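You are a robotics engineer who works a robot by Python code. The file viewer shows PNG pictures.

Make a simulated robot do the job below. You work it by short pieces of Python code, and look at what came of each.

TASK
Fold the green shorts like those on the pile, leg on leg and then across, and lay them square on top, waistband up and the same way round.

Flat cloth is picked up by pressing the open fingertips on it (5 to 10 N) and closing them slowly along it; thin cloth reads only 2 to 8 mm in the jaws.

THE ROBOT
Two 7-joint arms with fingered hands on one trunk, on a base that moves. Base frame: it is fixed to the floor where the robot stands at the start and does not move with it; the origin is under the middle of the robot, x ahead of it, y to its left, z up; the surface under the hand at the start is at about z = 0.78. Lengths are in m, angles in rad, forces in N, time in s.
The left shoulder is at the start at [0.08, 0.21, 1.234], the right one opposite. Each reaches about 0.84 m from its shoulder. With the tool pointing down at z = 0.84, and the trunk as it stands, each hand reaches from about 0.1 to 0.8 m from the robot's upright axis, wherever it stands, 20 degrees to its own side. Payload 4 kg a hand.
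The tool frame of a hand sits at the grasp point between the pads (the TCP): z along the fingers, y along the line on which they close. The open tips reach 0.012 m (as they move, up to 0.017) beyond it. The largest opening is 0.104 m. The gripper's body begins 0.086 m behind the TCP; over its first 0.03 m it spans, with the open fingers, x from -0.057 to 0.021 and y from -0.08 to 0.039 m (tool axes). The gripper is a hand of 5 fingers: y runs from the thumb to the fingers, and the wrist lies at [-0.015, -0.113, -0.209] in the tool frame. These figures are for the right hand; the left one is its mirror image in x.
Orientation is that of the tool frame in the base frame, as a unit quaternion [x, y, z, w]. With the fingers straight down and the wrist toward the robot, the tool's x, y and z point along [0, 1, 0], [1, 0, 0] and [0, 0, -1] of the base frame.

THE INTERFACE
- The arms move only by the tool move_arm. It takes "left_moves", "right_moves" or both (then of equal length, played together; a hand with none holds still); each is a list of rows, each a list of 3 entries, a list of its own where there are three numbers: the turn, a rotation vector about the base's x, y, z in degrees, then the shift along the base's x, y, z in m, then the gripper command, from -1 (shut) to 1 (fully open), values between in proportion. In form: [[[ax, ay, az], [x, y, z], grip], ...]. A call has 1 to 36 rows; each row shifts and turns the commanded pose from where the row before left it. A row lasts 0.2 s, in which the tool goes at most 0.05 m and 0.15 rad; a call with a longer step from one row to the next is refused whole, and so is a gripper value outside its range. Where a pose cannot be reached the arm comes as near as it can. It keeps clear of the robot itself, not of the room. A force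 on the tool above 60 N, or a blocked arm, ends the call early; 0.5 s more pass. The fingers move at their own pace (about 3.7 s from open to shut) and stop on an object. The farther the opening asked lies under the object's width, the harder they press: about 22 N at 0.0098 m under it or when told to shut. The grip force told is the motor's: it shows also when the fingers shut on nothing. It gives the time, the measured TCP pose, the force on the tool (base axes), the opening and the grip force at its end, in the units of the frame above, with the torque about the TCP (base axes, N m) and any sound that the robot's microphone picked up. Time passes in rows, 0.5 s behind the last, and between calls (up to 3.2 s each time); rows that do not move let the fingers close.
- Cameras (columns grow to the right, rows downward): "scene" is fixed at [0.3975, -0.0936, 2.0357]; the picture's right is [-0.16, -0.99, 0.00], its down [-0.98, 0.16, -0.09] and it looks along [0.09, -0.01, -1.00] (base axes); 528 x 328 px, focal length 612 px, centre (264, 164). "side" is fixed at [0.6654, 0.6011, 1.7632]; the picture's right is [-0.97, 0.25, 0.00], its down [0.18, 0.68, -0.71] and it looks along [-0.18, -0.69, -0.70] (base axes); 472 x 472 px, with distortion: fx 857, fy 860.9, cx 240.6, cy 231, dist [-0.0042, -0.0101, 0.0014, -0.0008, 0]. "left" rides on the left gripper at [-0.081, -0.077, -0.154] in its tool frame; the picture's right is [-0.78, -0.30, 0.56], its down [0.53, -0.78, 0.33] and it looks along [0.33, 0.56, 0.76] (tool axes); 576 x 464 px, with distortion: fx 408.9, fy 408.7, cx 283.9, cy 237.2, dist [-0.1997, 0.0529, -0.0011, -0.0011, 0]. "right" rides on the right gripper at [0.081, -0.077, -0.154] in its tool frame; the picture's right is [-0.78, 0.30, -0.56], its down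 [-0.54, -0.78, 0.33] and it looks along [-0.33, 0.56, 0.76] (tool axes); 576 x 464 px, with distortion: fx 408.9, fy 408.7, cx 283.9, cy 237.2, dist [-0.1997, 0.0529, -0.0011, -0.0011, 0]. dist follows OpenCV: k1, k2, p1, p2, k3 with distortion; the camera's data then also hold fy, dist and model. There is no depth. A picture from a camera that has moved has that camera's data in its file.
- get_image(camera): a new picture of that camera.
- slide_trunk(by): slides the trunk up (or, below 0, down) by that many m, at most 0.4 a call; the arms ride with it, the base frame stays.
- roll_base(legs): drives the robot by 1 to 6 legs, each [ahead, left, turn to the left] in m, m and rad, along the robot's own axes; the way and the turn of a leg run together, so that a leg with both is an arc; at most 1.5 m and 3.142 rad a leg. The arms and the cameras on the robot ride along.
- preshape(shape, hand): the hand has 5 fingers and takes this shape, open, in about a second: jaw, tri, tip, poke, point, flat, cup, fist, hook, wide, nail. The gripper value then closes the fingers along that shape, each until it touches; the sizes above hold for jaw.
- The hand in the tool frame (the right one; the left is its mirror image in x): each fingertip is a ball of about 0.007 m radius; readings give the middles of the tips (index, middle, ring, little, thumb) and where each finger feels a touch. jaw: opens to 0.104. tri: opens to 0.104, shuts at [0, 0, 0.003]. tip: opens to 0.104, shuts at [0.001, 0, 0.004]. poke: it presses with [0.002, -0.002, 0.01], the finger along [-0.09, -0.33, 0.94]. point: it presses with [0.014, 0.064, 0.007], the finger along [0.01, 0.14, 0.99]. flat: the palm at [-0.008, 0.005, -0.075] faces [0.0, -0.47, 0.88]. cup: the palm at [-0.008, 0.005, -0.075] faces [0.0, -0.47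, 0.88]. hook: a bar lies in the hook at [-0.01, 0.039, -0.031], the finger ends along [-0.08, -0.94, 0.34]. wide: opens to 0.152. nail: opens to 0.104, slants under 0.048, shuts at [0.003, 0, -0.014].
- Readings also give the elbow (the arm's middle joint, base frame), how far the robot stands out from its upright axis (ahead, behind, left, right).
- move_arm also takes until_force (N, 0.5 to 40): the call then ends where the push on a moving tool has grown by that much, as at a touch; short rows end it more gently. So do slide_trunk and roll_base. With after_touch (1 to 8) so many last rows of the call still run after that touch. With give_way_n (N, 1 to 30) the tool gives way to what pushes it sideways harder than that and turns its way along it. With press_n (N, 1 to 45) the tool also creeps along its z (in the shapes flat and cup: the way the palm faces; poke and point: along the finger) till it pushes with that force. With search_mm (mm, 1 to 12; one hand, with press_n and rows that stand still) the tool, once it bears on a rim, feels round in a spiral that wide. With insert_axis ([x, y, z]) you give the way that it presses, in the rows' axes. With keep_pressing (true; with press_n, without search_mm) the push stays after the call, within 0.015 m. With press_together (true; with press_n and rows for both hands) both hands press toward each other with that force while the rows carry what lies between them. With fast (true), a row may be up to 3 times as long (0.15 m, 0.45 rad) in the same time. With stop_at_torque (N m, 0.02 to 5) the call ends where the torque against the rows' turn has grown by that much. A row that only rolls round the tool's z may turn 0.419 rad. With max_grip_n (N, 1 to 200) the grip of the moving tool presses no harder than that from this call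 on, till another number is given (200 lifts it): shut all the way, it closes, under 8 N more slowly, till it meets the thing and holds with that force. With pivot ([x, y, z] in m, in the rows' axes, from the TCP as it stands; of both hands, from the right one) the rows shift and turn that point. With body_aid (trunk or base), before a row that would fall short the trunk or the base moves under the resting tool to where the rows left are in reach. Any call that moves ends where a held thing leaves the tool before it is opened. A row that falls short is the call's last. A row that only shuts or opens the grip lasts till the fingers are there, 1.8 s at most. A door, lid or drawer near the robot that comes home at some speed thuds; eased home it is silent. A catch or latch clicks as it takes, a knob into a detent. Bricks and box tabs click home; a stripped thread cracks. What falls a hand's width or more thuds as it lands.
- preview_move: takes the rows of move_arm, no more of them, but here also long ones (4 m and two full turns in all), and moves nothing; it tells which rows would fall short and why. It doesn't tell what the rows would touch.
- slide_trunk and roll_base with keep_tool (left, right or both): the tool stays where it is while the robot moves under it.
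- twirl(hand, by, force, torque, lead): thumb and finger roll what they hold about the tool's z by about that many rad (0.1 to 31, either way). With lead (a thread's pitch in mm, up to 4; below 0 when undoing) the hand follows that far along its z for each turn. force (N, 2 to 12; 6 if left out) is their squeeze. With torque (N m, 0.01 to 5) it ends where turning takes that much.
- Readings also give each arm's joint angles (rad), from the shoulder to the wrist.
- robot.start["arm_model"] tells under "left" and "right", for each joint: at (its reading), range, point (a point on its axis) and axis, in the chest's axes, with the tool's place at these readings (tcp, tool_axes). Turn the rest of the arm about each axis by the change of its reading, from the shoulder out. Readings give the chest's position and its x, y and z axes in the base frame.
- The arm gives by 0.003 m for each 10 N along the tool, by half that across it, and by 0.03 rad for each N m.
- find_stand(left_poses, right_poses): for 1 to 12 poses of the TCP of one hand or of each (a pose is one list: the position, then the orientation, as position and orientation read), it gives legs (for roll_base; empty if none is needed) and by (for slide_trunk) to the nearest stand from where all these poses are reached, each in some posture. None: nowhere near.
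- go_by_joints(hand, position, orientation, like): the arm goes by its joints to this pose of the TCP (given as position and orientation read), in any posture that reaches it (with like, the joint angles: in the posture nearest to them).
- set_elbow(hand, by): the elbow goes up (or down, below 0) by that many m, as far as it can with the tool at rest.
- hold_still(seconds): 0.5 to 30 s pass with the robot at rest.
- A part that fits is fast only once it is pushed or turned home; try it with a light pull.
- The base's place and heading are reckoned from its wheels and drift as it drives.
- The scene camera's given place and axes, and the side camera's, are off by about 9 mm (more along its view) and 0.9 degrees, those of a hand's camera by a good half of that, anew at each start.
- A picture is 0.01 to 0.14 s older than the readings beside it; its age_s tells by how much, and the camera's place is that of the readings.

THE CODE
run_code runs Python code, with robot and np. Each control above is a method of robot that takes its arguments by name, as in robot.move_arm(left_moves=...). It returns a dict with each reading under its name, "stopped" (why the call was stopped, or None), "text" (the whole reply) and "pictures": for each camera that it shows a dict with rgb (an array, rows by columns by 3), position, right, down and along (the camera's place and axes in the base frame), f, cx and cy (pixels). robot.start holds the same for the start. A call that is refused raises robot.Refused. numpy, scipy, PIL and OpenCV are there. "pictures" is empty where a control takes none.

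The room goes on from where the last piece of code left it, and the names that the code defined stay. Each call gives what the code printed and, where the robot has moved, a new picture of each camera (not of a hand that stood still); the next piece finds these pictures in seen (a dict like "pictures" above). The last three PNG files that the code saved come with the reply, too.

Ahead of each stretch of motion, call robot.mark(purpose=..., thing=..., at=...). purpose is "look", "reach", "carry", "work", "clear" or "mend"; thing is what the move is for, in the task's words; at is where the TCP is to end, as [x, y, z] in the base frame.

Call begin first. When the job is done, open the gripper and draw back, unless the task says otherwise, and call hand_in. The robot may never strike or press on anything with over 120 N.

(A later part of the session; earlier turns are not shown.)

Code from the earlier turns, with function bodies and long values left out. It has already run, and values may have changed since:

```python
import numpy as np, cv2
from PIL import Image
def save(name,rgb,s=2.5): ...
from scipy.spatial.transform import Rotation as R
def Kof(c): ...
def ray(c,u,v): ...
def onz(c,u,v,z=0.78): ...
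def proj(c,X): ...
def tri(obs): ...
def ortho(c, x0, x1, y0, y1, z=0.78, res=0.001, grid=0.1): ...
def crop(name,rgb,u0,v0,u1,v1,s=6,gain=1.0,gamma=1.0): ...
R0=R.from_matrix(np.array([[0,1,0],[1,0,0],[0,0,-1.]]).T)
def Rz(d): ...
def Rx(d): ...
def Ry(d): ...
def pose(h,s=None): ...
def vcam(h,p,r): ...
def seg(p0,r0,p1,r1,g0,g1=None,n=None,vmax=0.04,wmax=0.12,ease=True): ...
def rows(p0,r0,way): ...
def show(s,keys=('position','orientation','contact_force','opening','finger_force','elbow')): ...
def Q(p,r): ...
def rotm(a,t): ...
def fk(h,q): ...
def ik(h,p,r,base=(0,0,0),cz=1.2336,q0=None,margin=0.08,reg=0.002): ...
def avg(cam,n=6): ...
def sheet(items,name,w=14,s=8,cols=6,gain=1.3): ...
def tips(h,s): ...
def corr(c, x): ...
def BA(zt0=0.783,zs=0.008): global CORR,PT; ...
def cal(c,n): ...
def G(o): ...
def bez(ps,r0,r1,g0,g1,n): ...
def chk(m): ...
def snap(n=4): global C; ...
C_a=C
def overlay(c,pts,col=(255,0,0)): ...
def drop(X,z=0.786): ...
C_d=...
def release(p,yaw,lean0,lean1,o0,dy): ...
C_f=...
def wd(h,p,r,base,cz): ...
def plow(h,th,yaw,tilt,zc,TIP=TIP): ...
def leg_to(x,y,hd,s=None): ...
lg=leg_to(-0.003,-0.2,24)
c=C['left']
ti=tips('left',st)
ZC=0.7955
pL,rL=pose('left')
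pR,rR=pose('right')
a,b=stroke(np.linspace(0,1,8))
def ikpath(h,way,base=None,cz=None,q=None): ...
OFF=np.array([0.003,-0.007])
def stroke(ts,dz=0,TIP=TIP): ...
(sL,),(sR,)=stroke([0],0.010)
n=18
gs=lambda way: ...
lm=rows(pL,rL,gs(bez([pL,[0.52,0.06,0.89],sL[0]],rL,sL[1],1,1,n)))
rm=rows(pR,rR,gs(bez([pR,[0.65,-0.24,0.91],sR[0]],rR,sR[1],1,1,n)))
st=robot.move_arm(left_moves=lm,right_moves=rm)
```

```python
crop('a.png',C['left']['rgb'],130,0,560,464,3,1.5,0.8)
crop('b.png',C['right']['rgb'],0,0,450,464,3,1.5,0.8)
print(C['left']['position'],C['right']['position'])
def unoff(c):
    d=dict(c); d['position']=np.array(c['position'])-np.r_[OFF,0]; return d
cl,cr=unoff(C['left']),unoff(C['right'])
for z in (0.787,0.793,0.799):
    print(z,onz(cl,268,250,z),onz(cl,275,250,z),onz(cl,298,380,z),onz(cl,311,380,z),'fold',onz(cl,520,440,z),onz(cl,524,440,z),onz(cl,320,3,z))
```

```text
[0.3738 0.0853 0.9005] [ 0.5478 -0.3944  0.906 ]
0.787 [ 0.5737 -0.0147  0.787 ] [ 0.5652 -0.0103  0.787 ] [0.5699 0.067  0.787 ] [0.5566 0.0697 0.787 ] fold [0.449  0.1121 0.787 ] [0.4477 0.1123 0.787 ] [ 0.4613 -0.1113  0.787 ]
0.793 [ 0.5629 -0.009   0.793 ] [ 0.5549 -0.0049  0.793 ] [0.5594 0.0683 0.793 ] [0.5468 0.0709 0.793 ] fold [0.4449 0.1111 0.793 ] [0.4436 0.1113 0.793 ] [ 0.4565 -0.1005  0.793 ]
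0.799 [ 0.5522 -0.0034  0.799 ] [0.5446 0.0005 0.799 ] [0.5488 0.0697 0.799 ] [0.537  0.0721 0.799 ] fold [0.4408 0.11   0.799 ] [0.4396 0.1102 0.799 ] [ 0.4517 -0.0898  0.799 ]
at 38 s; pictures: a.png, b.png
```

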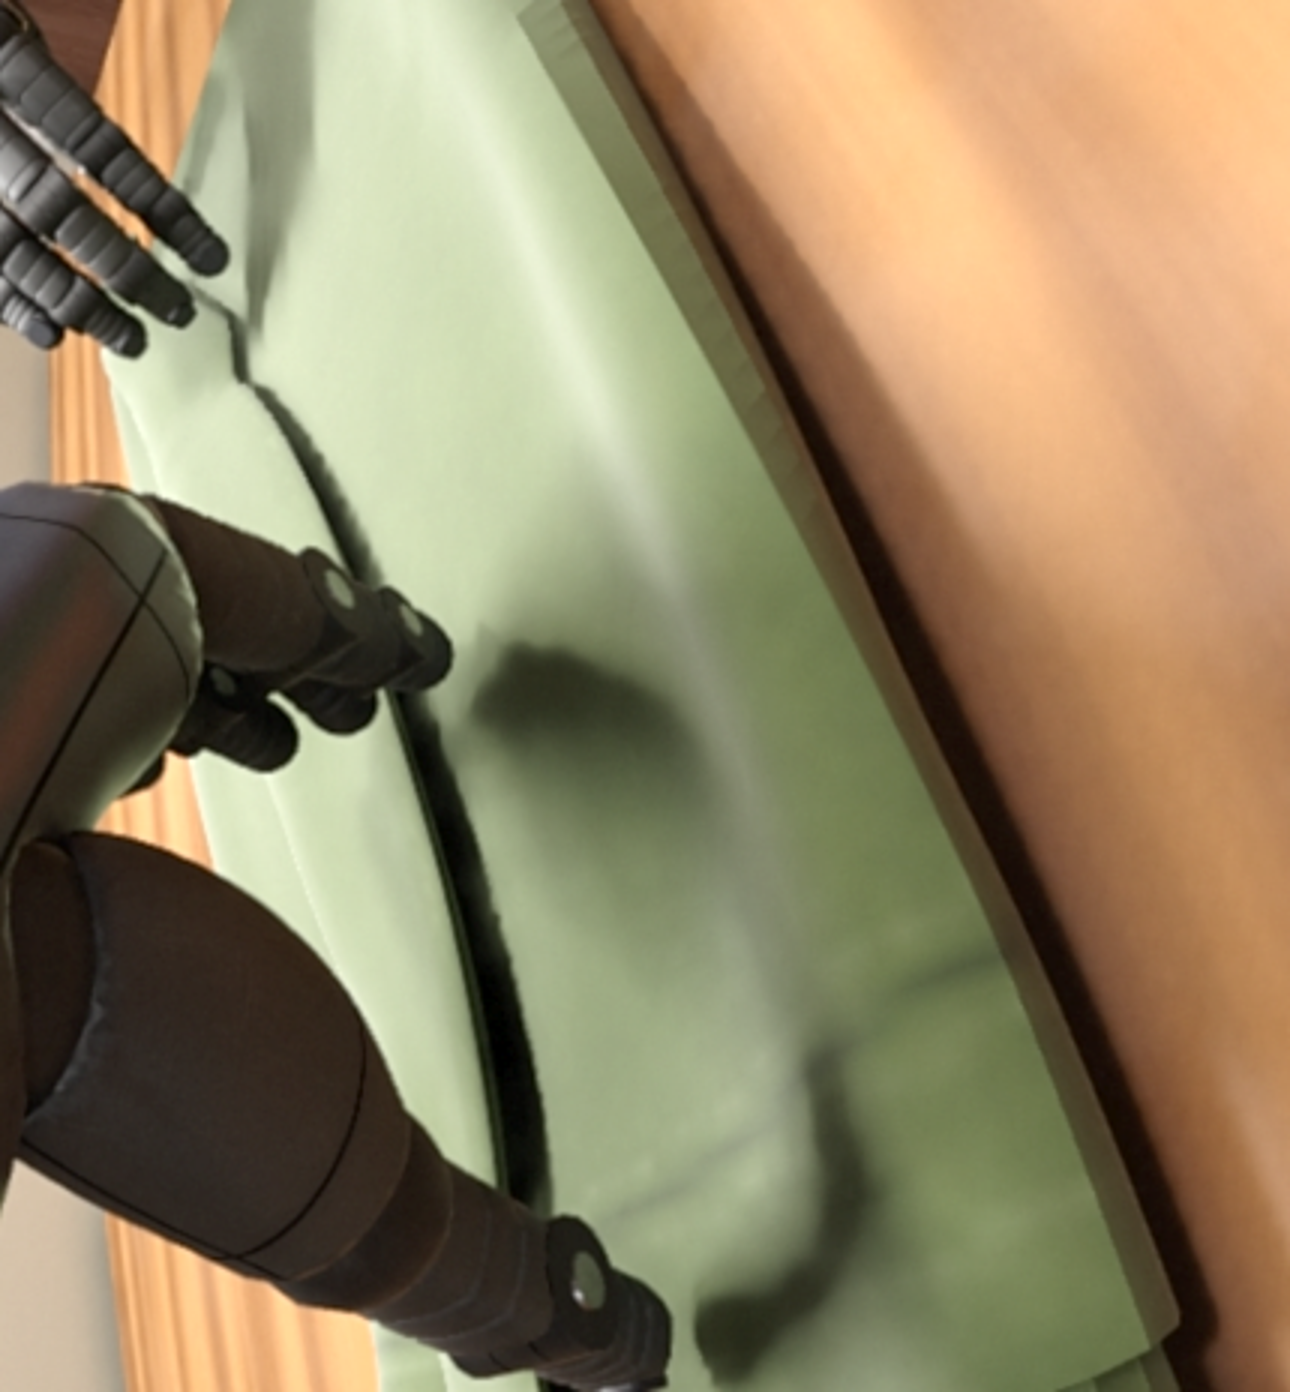

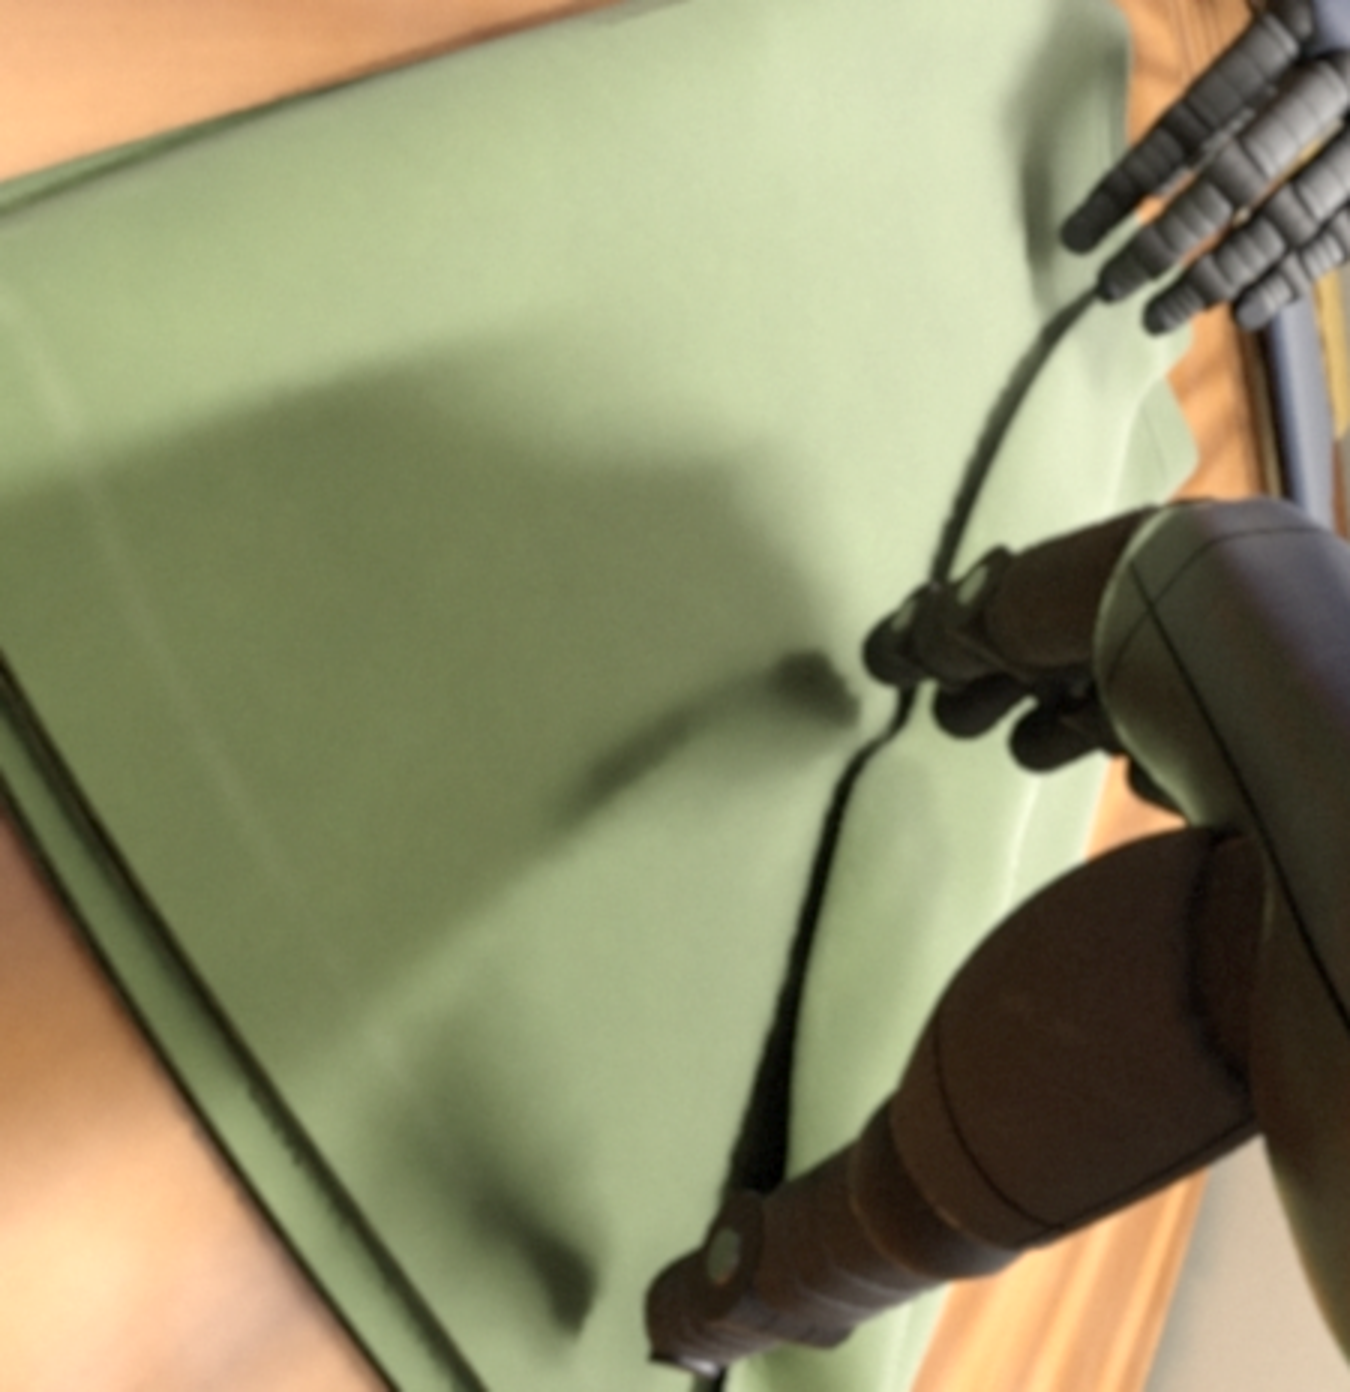

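```python
ZC=0.7965
pL,rL=pose('left'); pR,rR=pose('right')
a0,b0=stroke([0.02],0.003); a,b=stroke([0.06,0.13,0.21,0.29,0.37,0.45,0.52])
lm=rows(pL,rL,a0+a); rm=rows(pR,rR,b0+b); print(chk(lm),chk(rm))
robot.mark(purpose='mend',thing='smooth the turned-back edge of the green shorts outward',at=stroke([1])[1][0][0].tolist())
st=robot.move_arm(left_moves=lm,right_moves=rm); show(st)
for h in ('left','right'): print(h,tips(h,st)[[0,4]])
snap(); C_i=C
Image.fromarray(ortho(C['scene'],0.3,0.9,-0.45,0.25,z=0.79,res=0.0007,grid=0.05)).save('o.png')
```

```text
(np.float64(0.0127), np.float64(0.029)) (np.float64(0.0128), np.float64(0.03))
t 40.8 stopped None
left {'position': [0.6139, 0.0466, 0.8003], 'orientation': [0.939, 0.164, 0.3, -0.036], 'contact_force': [0.3, 0.2, -1.5], 'opening': 0.0969, 'finger_force': 0.1, 'elbow': [0.199, -0.005, 0.945]}
right {'position': [0.7222, -0.239, 0.8], 'orientation': [-0.144, 0.942, 0.065, 0.297], 'contact_force': [0.2, -0.8, 0.9], 'opening': 0.0969, 'finger_force': 0.1, 'elbow': [0.36, -0.452, 0.959]}
left [[ 0.6294 -0.0084  0.7961]
 [ 0.5948  0.1024  0.7973]]
right [[ 0.7005 -0.1834  0.796 ]
 [ 0.7417 -0.2959  0.7958]]
at 44 s; pictures: scene, right, left, side, o.png
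```

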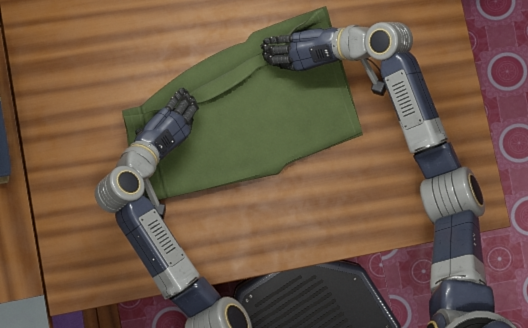

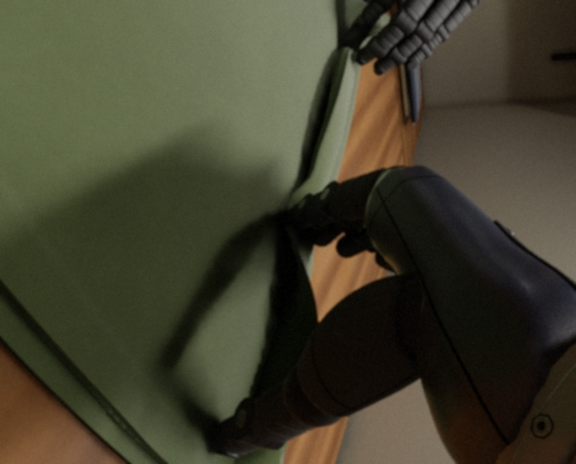

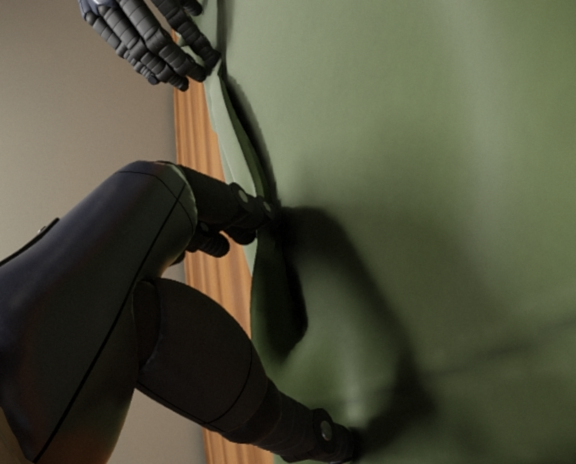

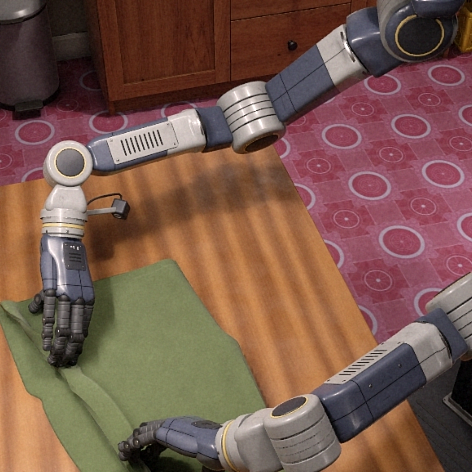

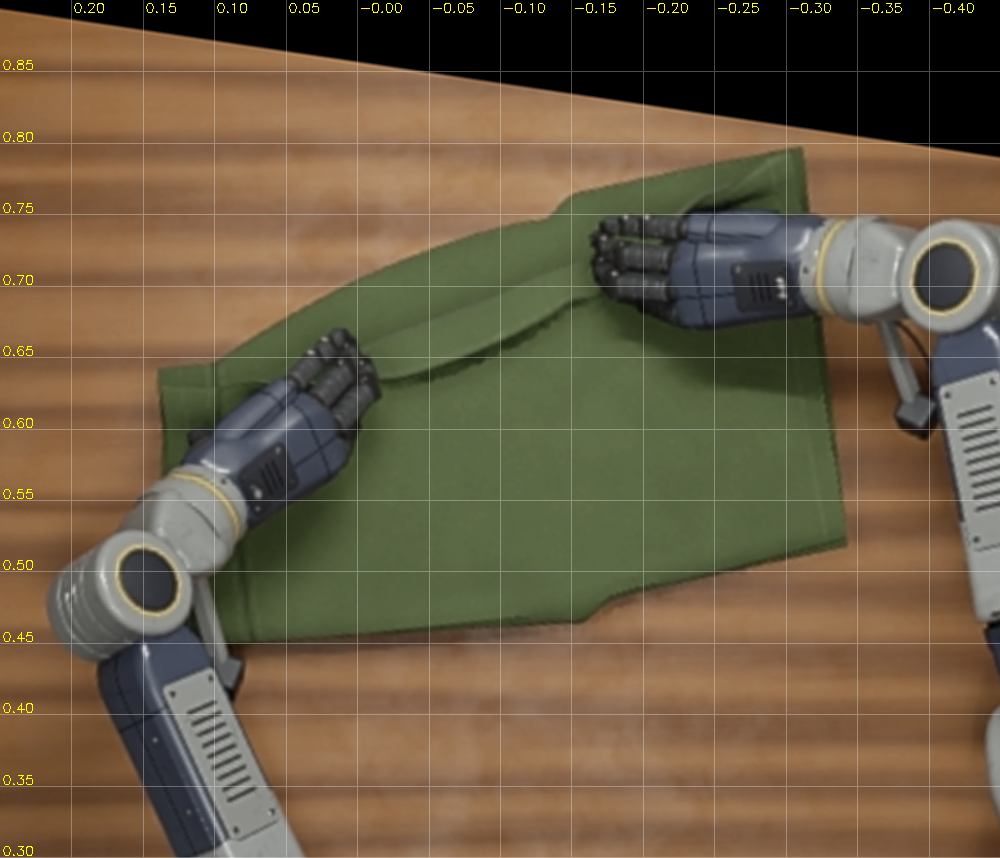

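```python
pL,rL=pose('left'); pR,rR=pose('right')
a,b=stroke([0.59,0.67,0.75,0.83,0.91])
for t,dz in [(0.97,0.002),(1.0,0.010),(1.0,0.026),(0.97,0.042),(0.93,0.055)]:
    x,y=stroke([t],dz); a+=x; b+=y
lm=rows(pL,rL,a); rm=rows(pR,rR,b); print(chk(lm),chk(rm))
st=robot.move_arm(left_moves=lm,right_moves=rm); show(st)
snap(); C_j=C
Image.fromarray(ortho(C['scene'],0.3,0.9,-0.45,0.25,z=0.79,res=0.0007,grid=0.05)).save('o.png')
```

```text
(np.float64(0.0167), np.float64(0.029)) (np.float64(0.0167), np.float64(0.03))
t 48.4 stopped None
left {'position': [0.6796, 0.0558, 0.855], 'orientation': [0.914, 0.225, 0.332, -0.063], 'contact_force': [1.3, -0.8, -1.6], 'opening': 0.1013, 'finger_force': 0.1, 'elbow': [0.234, 0.003, 0.988]}
right {'position': [0.7867, -0.2326, 0.8558], 'orientation': [-0.08, 0.939, 0.047, 0.333], 'contact_force': [1.2, -0.2, 1.0], 'opening': 0.0969, 'finger_force': 0.0, 'elbow': [0.394, -0.438, 0.997]}
at 51 s; pictures: scene, right, left, side, o.png
```

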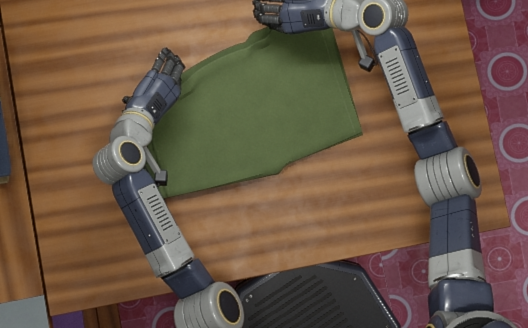

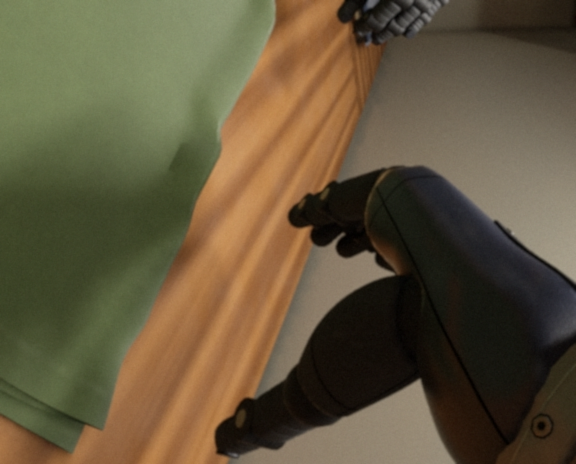

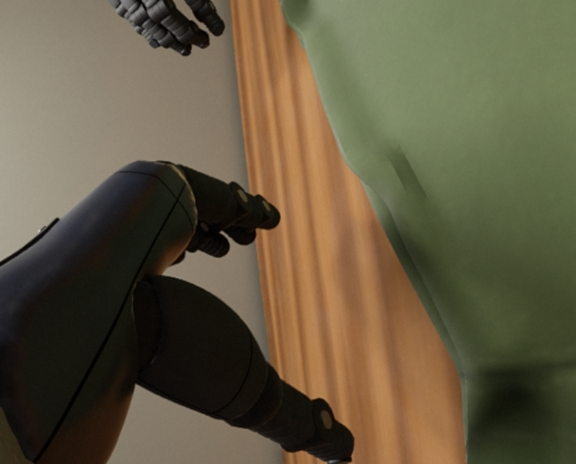

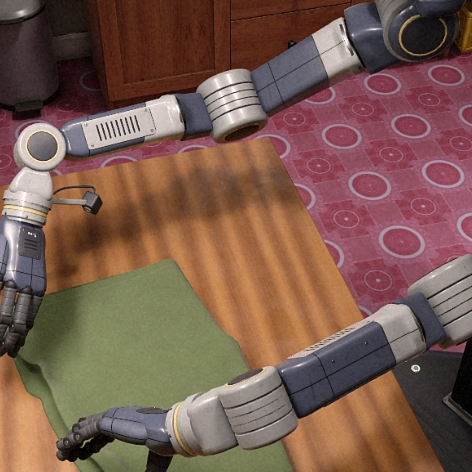

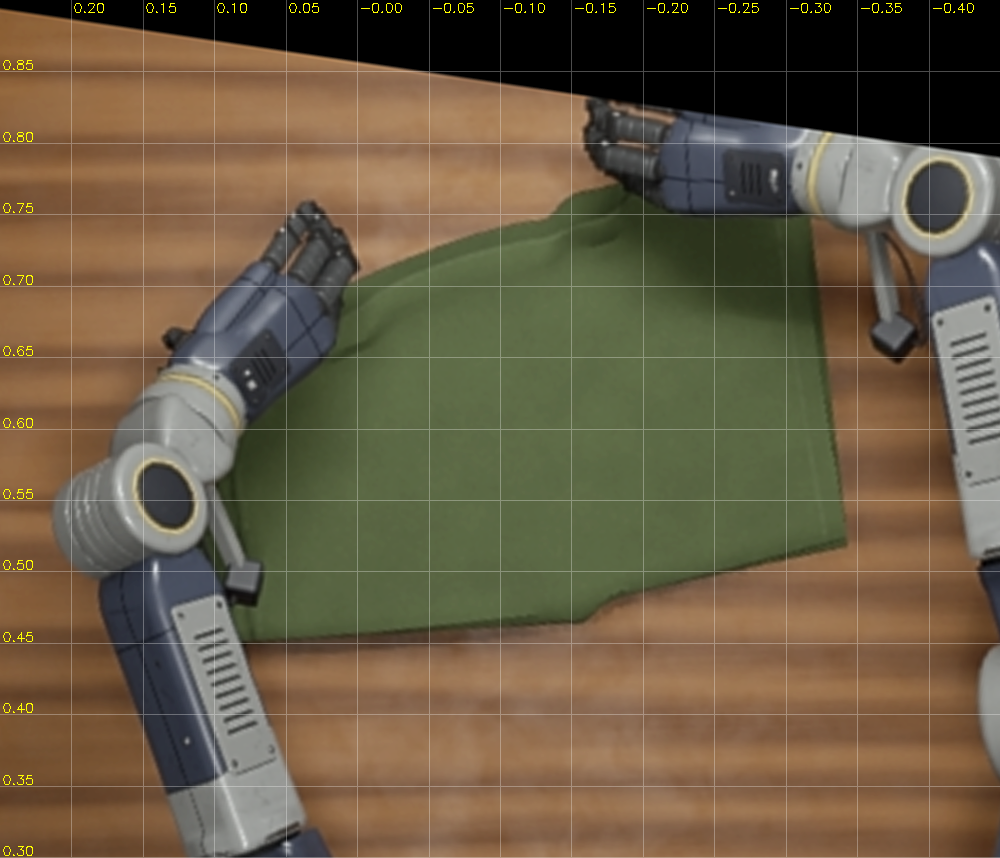

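```python
def pickR(psi,lean): return Rz(psi-90)*Ry(-lean)*Rz(90)*R0
print(pickR(93,20).apply([0,0,1]),pickR(93,20).apply([0,1,0]))
rLp,rRp=pickR(92,20),pickR(92,12)
def mintw(h,p,rp,base,cz,ths,lim=0.590):
    for tw in range(0,61,2):
        for th in ths:
            if wd(h,p,Rz(-tw)*Rx(th)*rp,base,cz)<=lim: return tw,th
    return None
for base in [(0.005,0.075,50),(0.005,0.075,54),(0.005,0.075,58),(0.005,0.075,62)]:
    for cz in (1.10,1.03):
        print(base,cz,'final',mintw('left',(0.563,0.40,0.825),rLp,base,cz,[50,45,40]),mintw('right',(0.767,0.41,0.825),rRp,base,cz,[50,45,40]),
          [(y,mintw('left',(0.553,y,1.035),rLp,base,cz,[50,55,60,65]),mintw('right',(0.757,y+0.005,1.035),rRp,base,cz,[50,55,60,65])) for y in (0.60,0.62,0.64)])
```

```text
[ 0.3416  0.0179 -0.9397] [-0.0523  0.9986  0.    ]
(0.005, 0.075, 50) 1.1 final (12, 40) (2, 45) [(0.6, (0, 50), (20, 55)), (0.62, (2, 50), None), (0.64, (4, 50), None)]
(0.005, 0.075, 50) 1.03 final (6, 40) (0, 50) [(0.6, (0, 55), (20, 55)), (0.62, (2, 50), (32, 60)), (0.64, (4, 50), None)]
(0.005, 0.075, 54) 1.1 final (16, 40) (0, 45) [(0.6, (6, 50), (14, 50)), (0.62, (6, 50), (20, 55)), (0.64, (8, 50), None)]
(0.005, 0.075, 54) 1.03 final (10, 45) (0, 50) [(0.6, (4, 55), (12, 60)), (0.62, (6, 50), (20, 55)), (0.64, (8, 50), None)]
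(0.005, 0.075, 58) 1.1 final (20, 45) (0, 50) [(0.6, (10, 50), (8, 55)), (0.62, (12, 50), (14, 50)), (0.64, (14, 50), (22, 50))]
(0.005, 0.075, 58) 1.03 final (12, 40) (0, 50) [(0.6, (10, 50), (8, 55)), (0.62, (10, 60), (12, 60)), (0.64, (14, 50), (20, 55))]
(0.005, 0.075, 62) 1.1 final (22, 40) (0, 50) [(0.6, (14, 50), (6, 50)), (0.62, (18, 50), (10, 50)), (0.64, (20, 50), (14, 55))]
(0.005, 0.075, 62) 1.03 final (16, 40) (0, 50) [(0.6, (14, 50), (4, 55)), (0.62, (16, 55), (8, 60)), (0.64, (20, 50), (14, 55))]
at 51 s; pictures: none, as the robot has not moved
```

```python
T90={'left':np.array([[-0.006,0.052,0.003],[0.011,0.052,0.0045],[0.028,0.053,0.0],[0.043,0.051,-0.016],[0,-0.053,0.0025]]),
     'right':np.array([[0.006,0.052,0.003],[-0.011,0.052,0.0045],[-0.0275,0.053,0.0],[-0.043,0.051,-0.016],[0.0003,-0.053,0.0025]])}
def level(h,r,bias=0.001):
    t=r.apply(T90[h]); dz=(t[:3,2].min()+bias)-t[4,2]
    y=r.apply([0,1,0]); ax=np.cross(y,[0,0,1.]); ax/=np.linalg.norm(ax)
    r=R.from_rotvec(-ax*dz/0.105)*r
    return r,r.apply(T90[h])
rLp,tl=level('left',pickR(92,18),0.0015); rRp,tr_=level('right',pickR(93,11),0.0005); print(tl,tr_)
pL,rL=pose('left'); pR,rR=pose('right')
gL=np.array([*(OFF+[0.501,-0.129]),0.825]); gR=np.array([*(OFF+[0.697,-0.1176]),0.822])
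n=24
lm=rows(pL,rL,bez([pL,[0.56,0.02,0.93],[0.50,-0.13,0.90],gL],rL,rLp,1,G(0.09),n))
rm=rows(pR,rR,bez([pR,[0.72,-0.14,0.88],gR],rR,rRp,1,G(0.09),n))
print(chk(lm),chk(rm))
dn=[[[0,0,0],[0,0,-0.022],G(0.09)]]; up=[[[0,0,0],[0,0,0.045],G(0.09)]]*6
print(robot.preview_move(left_moves=lm+dn+up,right_moves=rm+dn+up)['text'])
ikpath('left',[(pL,rL),(np.array([0.55,-0.05,0.9]),Rz(15)*Ry(-20)*R0),(gL,rLp),(gL+[0,0,0.25],rLp)]); ikpath('right',[(gR,rRp),(gR+[0,0,0.25],rRp)])
for h,p,r in (('left',gL,rLp),('right',gR,rRp)): print(vcam(h,p,r)['position'])
```

```text
[[ 0.0048  0.0522  0.0014]
 [-0.0109  0.0519 -0.0053]
 [-0.0285  0.0524 -0.0062]
 [-0.0476  0.0492  0.0042]
 [ 0.0026 -0.0528 -0.0048]] [[-0.008   0.0517 -0.0036]
 [ 0.0089  0.0526 -0.0018]
 [ 0.0242  0.0543  0.0058]
 [ 0.0364  0.0527  0.0244]
 [ 0.003  -0.0529 -0.0031]]
(np.float64(0.0172), np.float64(0.142)) (np.float64(0.0086), np.float64(0.026))
every row is in reach
left fingertips at the last pose, as now bent (base frame): [[0.508, -0.078, 1.075], [0.492, -0.077, 1.069], [0.474, -0.077, 1.068], [0.454, -0.081, 1.081], [0.506, -0.195, 1.068]]
right fingertips at the last pose, as now bent (base frame): [[0.692, -0.066, 1.066], [0.709, -0.065, 1.069], [0.725, -0.065, 1.076], [0.736, -0.068, 1.096], [0.704, -0.184, 1.067]]
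left 0 [-0.42  1.04  0.57  0.66  0.22 -0.97 -1.86] 0.0 0.0 elb [0.236 0.005 0.99 ] wr [0.517 0.107 1.022]
left 1 [-1.31  0.84  1.04  1.49 -0.78 -0.9   0.03] 0.0 0.001 elb [ 0.106 -0.16   0.947] wr [ 0.374 -0.081  1.058]
left 2 [-1.24  1.03  0.8   0.74 -1.41 -1.59  2.02] 0.0 0.0 elb [ 0.142 -0.175  0.989] wr [ 0.429 -0.261  1.014]
left 3 [-1.22  1.46  0.67  0.8  -1.58 -1.9   1.65] 0.0 0.0 elb [ 0.18  -0.203  1.106] wr [ 0.429 -0.261  1.264]
right 0 [ 0.4   1.12 -0.82  0.62  1.3  -1.2  -1.36] 0.0 0.0 elb [ 0.414 -0.38   1.013] wr [ 0.681 -0.241  1.029]
right 1 [ 0.39  1.57 -0.75  0.62  1.37 -1.55 -1.11] 0.0 0.0 elb [ 0.45  -0.374  1.14 ] wr [ 0.681 -0.241  1.279]
[ 0.5365 -0.2196  0.9928]
[ 0.5949 -0.2075  0.9587]
at 54 s; pictures: scene, side
```

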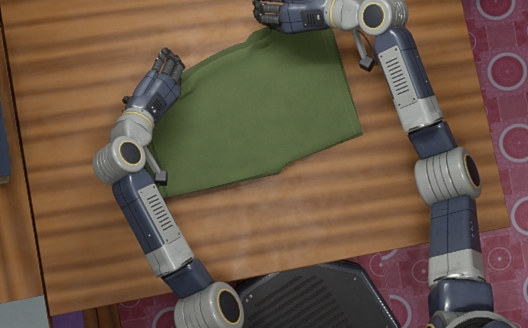

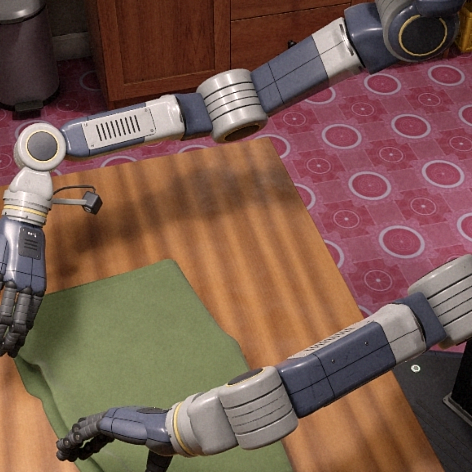

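```python
robot.mark(purpose='reach',thing='the cross-fold line of the green shorts',at=[float(gR[0]),float(gR[1]),0.80])
st=robot.set_elbow(hand='right',by=0.08); show(st)
pL,rL=pose('left'); pR,rR=pose('right')
rLp,tl=level('left',pickR(90,19),0.0015)
lm=rows(pL,rL,bez([pL,[0.56,0.02,0.92],[0.50,-0.12,0.89],gL],rL,rLp,1,G(0.09),n))
wr=bez([pR,[0.72,-0.14,0.87],gR],rR,rRp,1,G(0.09),n)
rm=rows(pR,rR,wr); print(chk(lm))
pv=robot.preview_move(left_moves=lm,right_moves=rm)['text']; print(pv.split('\n')[0])
if pv.startswith('every'):
    st=robot.move_arm(left_moves=lm,right_moves=rm); show(st); print(st['left_joint angles'],st['right_joint angles'])
    for h in ('left','right'): print(h,tips(h,st))
    snap(); C_k=C
    Image.fromarray(ortho(C['scene'],0.3,0.9,-0.45,0.25,z=0.79,res=0.0007,grid=0.05)).save('o.png')
```

```text
t 55.7 stopped None
left {'position': [0.6794, 0.0552, 0.8549], 'orientation': [0.914, 0.225, 0.332, -0.062], 'contact_force': [0.8, -0.6, -0.8], 'opening': 0.1013, 'finger_force': 0.1, 'elbow': [0.235, 0.0, 0.988]}
right {'position': [0.7869, -0.233, 0.856], 'orientation': [-0.078, 0.938, 0.047, 0.333], 'contact_force': [0.1, -1.1, 1.1], 'opening': 0.0969, 'finger_force': 0.1, 'elbow': [0.412, -0.487, 1.075]}
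(np.float64(0.0168), np.float64(0.14))
every row is in reach
t 61.2 stopped None
left {'position': [0.5035, -0.1365, 0.8249], 'orientation': [0.001, 0.986, 0.028, 0.167], 'contact_force': [0.6, 1.3, -0.9], 'opening': 0.0902, 'finger_force': 0.2, 'elbow': [0.122, -0.205, 1.012]}
right {'position': [0.7001, -0.1239, 0.8218], 'orientation': [-0.026, 0.995, 0.01, 0.096], 'contact_force': [-0.1, 0.0, 0.3], 'opening': 0.0907, 'finger_force': 0.0, 'elbow': [0.441, -0.412, 1.103]}
[-1.354, 1.105, 1.133, 0.81, -1.709, -1.443, 1.988] [0.49, 1.389, -1.737, 0.635, 2.213, -0.92, -1.412]
left [[ 0.5104 -0.0884  0.8243]
 [ 0.4934 -0.0826  0.8202]
 [ 0.4763 -0.0831  0.8187]
 [ 0.4574 -0.086   0.8287]
 [ 0.5049 -0.1895  0.8194]]
right [[ 0.6914 -0.0724  0.8173]
 [ 0.7086 -0.0711  0.8204]
 [ 0.7226 -0.0697  0.8278]
 [ 0.7365 -0.0709  0.8468]
 [ 0.7035 -0.1773  0.8185]]
at 61 s; pictures: scene, right, left, side, o.png
```

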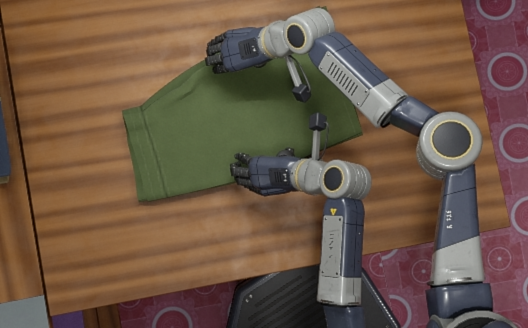

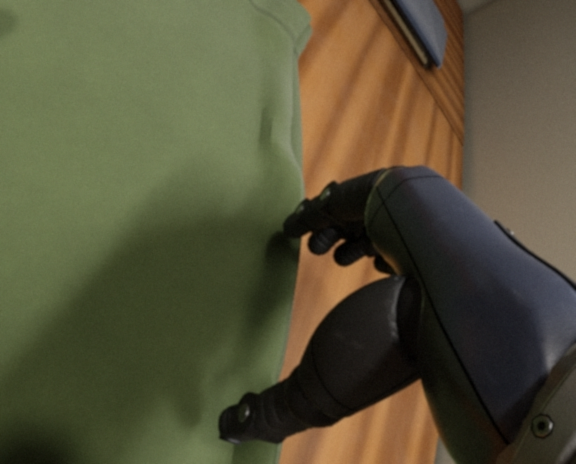

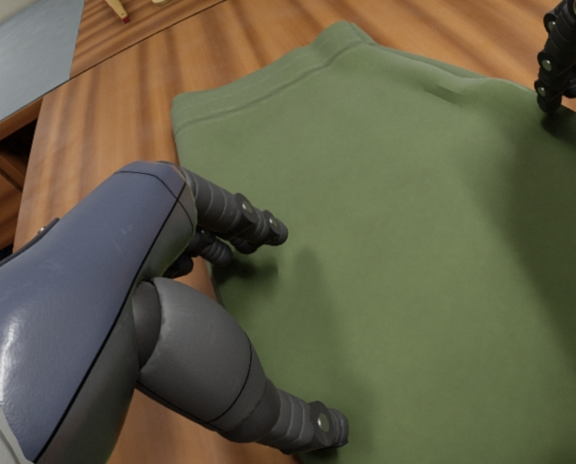

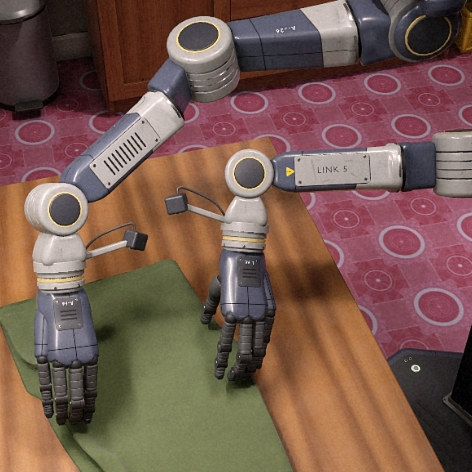

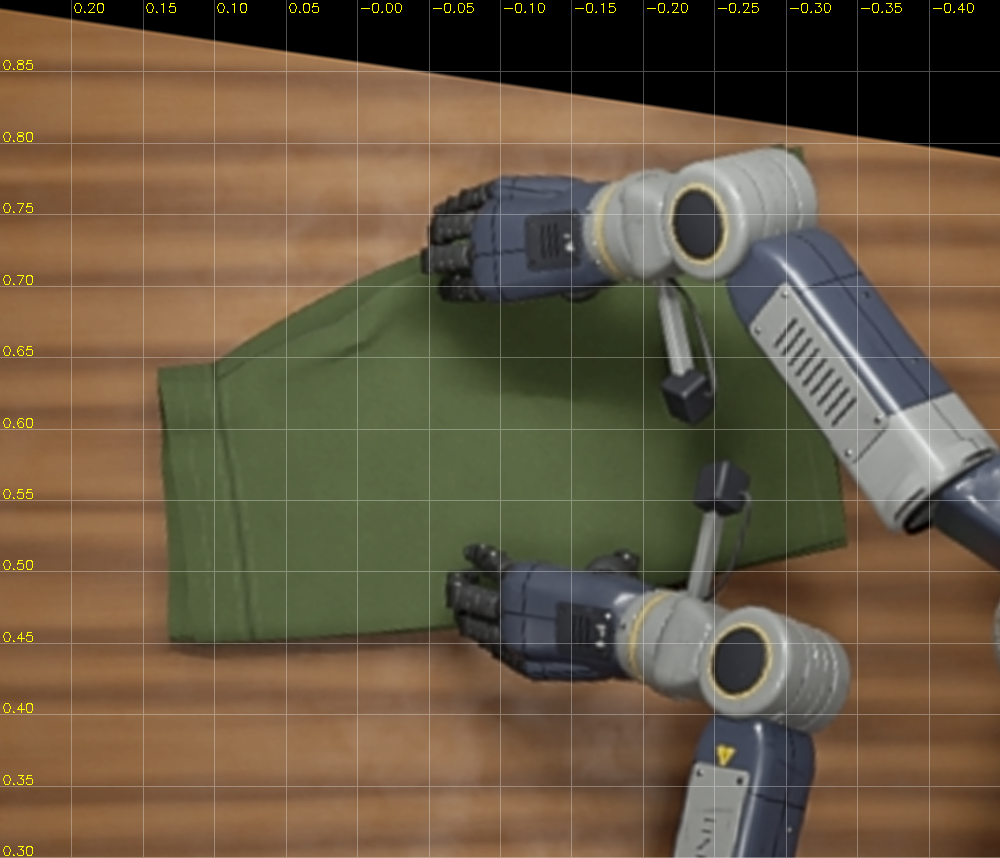

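```python
g=G(0.09)
dn=[[[0,0,0],[0,0,-0.005],g]]*6
st=robot.move_arm(left_moves=dn,right_moves=dn,until_force=5); show(st)
cl=[[*z0,g] for z0 in [([0,0,0],[0,0,0])]*4]+[[[0,0,0],[0,0,0],G(o)] for o in np.arange(0.0855,0.014,-0.0045)]+[[[0,0,0],[0,0,0],-1]]*5
robot.mark(purpose='work',thing='pinch both layers of the green shorts at the cross-fold line',at=st['right_position'])
st=robot.move_arm(left_moves=cl,right_moves=cl,press_n=9); show(st,('position','contact_force','mean force','opening','finger_force','fingertips'))
snap(); C_l=C
Image.fromarray(ortho(C['scene'],0.3,0.9,-0.45,0.25,z=0.79,res=0.0007,grid=0.05)).save('o.png')
```

```text
t 63.2 stopped stopped in row 6 (right hand): the force on the tool changed by as much as was asked; the commanded pose now lies on the row's line, as far along as the tool got
left {'position': [0.5033, -0.1361, 0.7982], 'orientation': [0.003, 0.986, 0.029, 0.167], 'contact_force': [0.1, 0.6, 0.7], 'opening': 0.0942, 'finger_force': 0.0, 'elbow': [0.124, -0.198, 1.002]}
right {'position': [0.6999, -0.1239, 0.7954], 'orientation': [-0.025, 0.995, 0.009, 0.096], 'contact_force': [0.0, -0.9, 2.0], 'opening': 0.0891, 'finger_force': 0.1, 'elbow': [0.44, -0.403, 1.09]}
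t 70.4 stopped None
left {'position': [0.5056, -0.1337, 0.7969], 'contact_force': [0.8, 3.0, 11.5], 'mean force': [0.64, 1.58, 9.26], 'opening': 0.0175, 'finger_force': 22.2, 'fingertips': [[-0.0058, 0.0162, 0.0027], [0.0108, 0.0165, 0.0028], [0.0275, 0.0295, -0.0011], [0.0429, 0.0142, -0.0122], [-0.0036, -0.0024, -0.0006]]}
right {'position': [0.6999, -0.1225, 0.7951], 'contact_force': [-1.4, 0.0, 10.4], 'mean force': [0.0, 0.24, 8.45], 'opening': 0.017, 'finger_force': 22.2, 'fingertips': [[0.0058, 0.0169, 0.0026], [-0.0114, 0.0163, 0.0028], [-0.0272, 0.0138, 0.0008], [-0.0439, 0.0134, -0.0119], [0.0006, -0.0064, 0.0002]]}
at 71 s; pictures: scene, right, left, side, o.png
```

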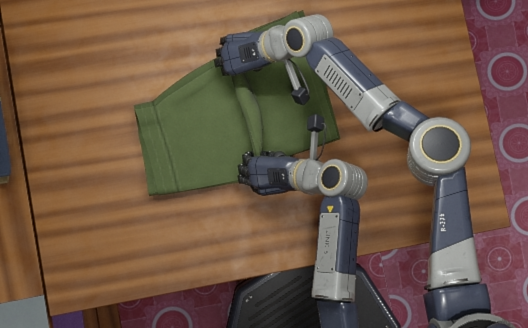

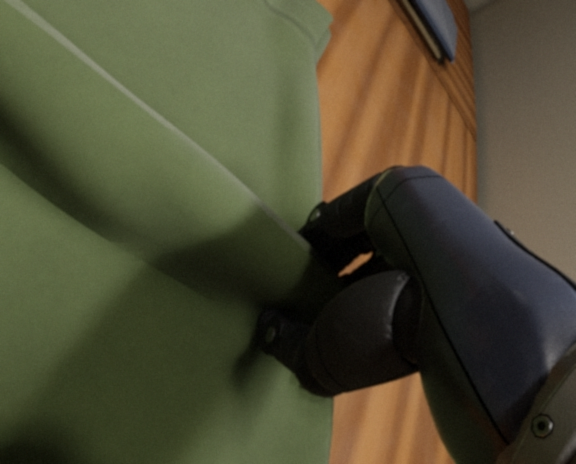

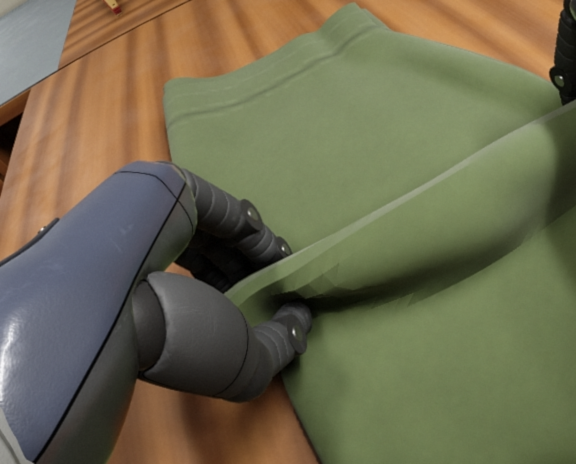

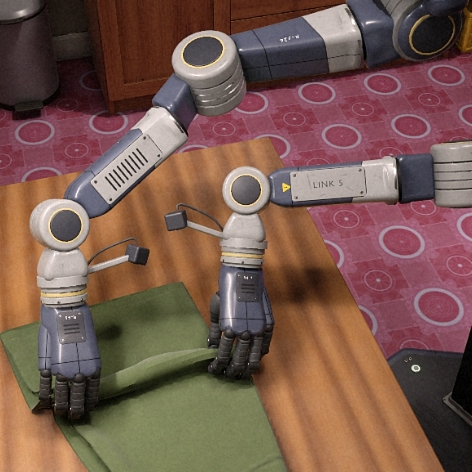

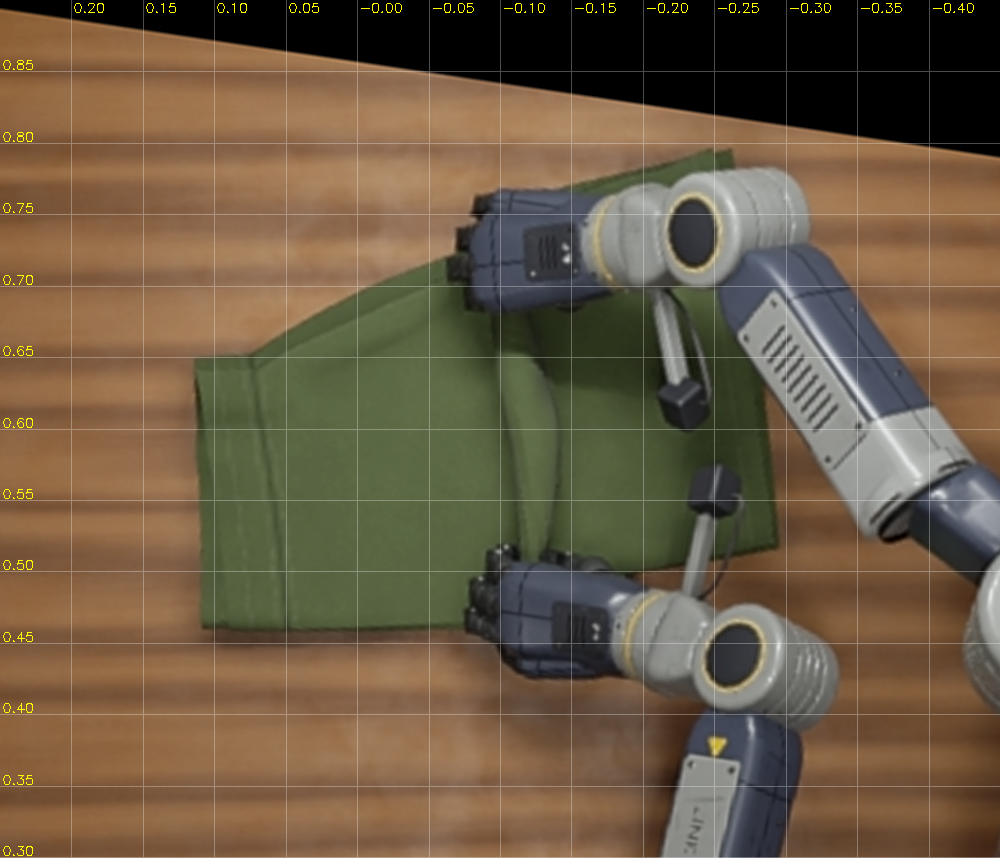

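```python
pL,rL=pose('left'); pR,rR=pose('right')
rLg,rRg=rL,rR; dG=pR-pL; print(np.linalg.norm(dG))
d=np.array([-0.005,0.035,0.285]); n=16
lm=rows(pL,rL,bez([pL,pL+[0,0,0.16],pL+d],rL,rL,-1,-1,n)); rm=rows(pR,rR,bez([pR,pR+[0,0,0.16],pR+d],rR,rR,-1,-1,n))
pv=robot.preview_move(left_moves=lm,right_moves=rm)['text']; print(pv.split('\n')[0],chk(lm))
if pv.startswith('every'):
    robot.mark(purpose='work',thing='fold the green shorts across',at=(pR+d).tolist())
    st=robot.move_arm(left_moves=lm,right_moves=rm); show(st); print(st['left_joint angles'],st['right_joint angles'],st['chest position'])
    snap(); C_m=C
```

```text
0.19463085572436856
every row is in reach (np.float64(0.0226), np.float64(0.0))
t 74.2 stopped None
left {'position': [0.5015, -0.1003, 1.0759], 'orientation': [0.003, 0.986, 0.027, 0.164], 'contact_force': [1.6, 0.3, -2.1], 'opening': 0.0097, 'finger_force': 22.2, 'elbow': [0.151, -0.228, 1.122]}
right {'position': [0.6966, -0.0887, 1.0745], 'orientation': [-0.026, 0.995, 0.01, 0.095], 'contact_force': [-0.9, -0.7, -2.0], 'opening': 0.0154, 'finger_force': 21.9, 'elbow': [0.437, -0.386, 1.235]}
[-1.328, 1.499, 0.948, 0.998, -1.859, -1.696, 1.511] [0.401, 1.836, -1.651, 0.578, 2.272, -1.267, -1.134] [-0.0032, -0.2042, 1.1545]
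at 77 s; pictures: scene, right, left, side
```

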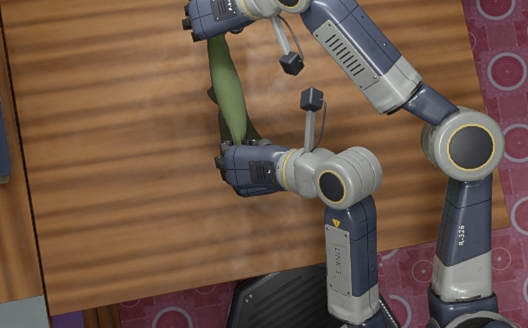

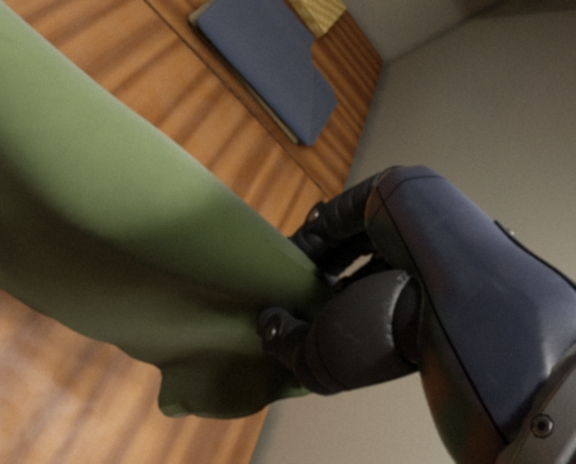

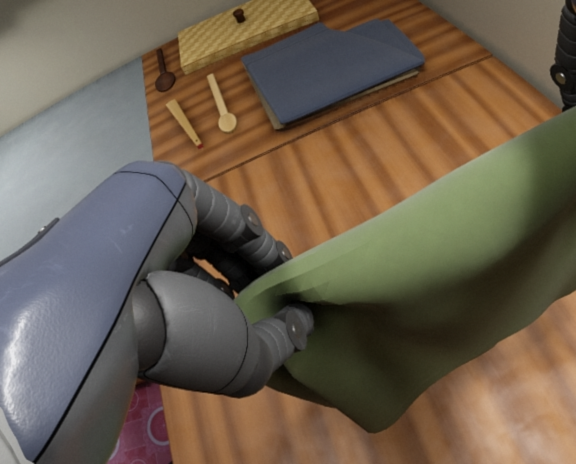

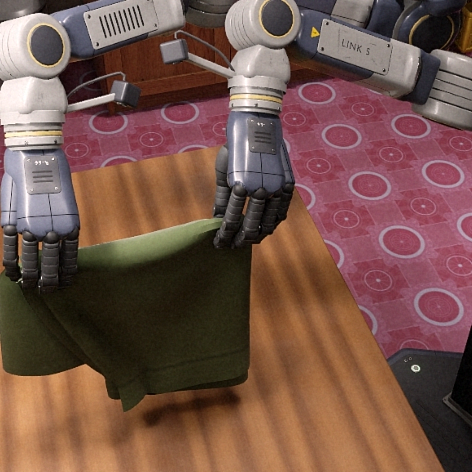

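```python
crop('a.png',C['side']['rgb'],0,190,300,440,5,2.0,0.85)
crop('b.png',C['left']['rgb'],130,0,460,170,4.5,1.6,0.9)
crop('c.png',C['scene']['rgb'],160,0,340,210,6,1.8,0.9)
```

```text
at 77 s; pictures: a.png, b.png, c.png
```

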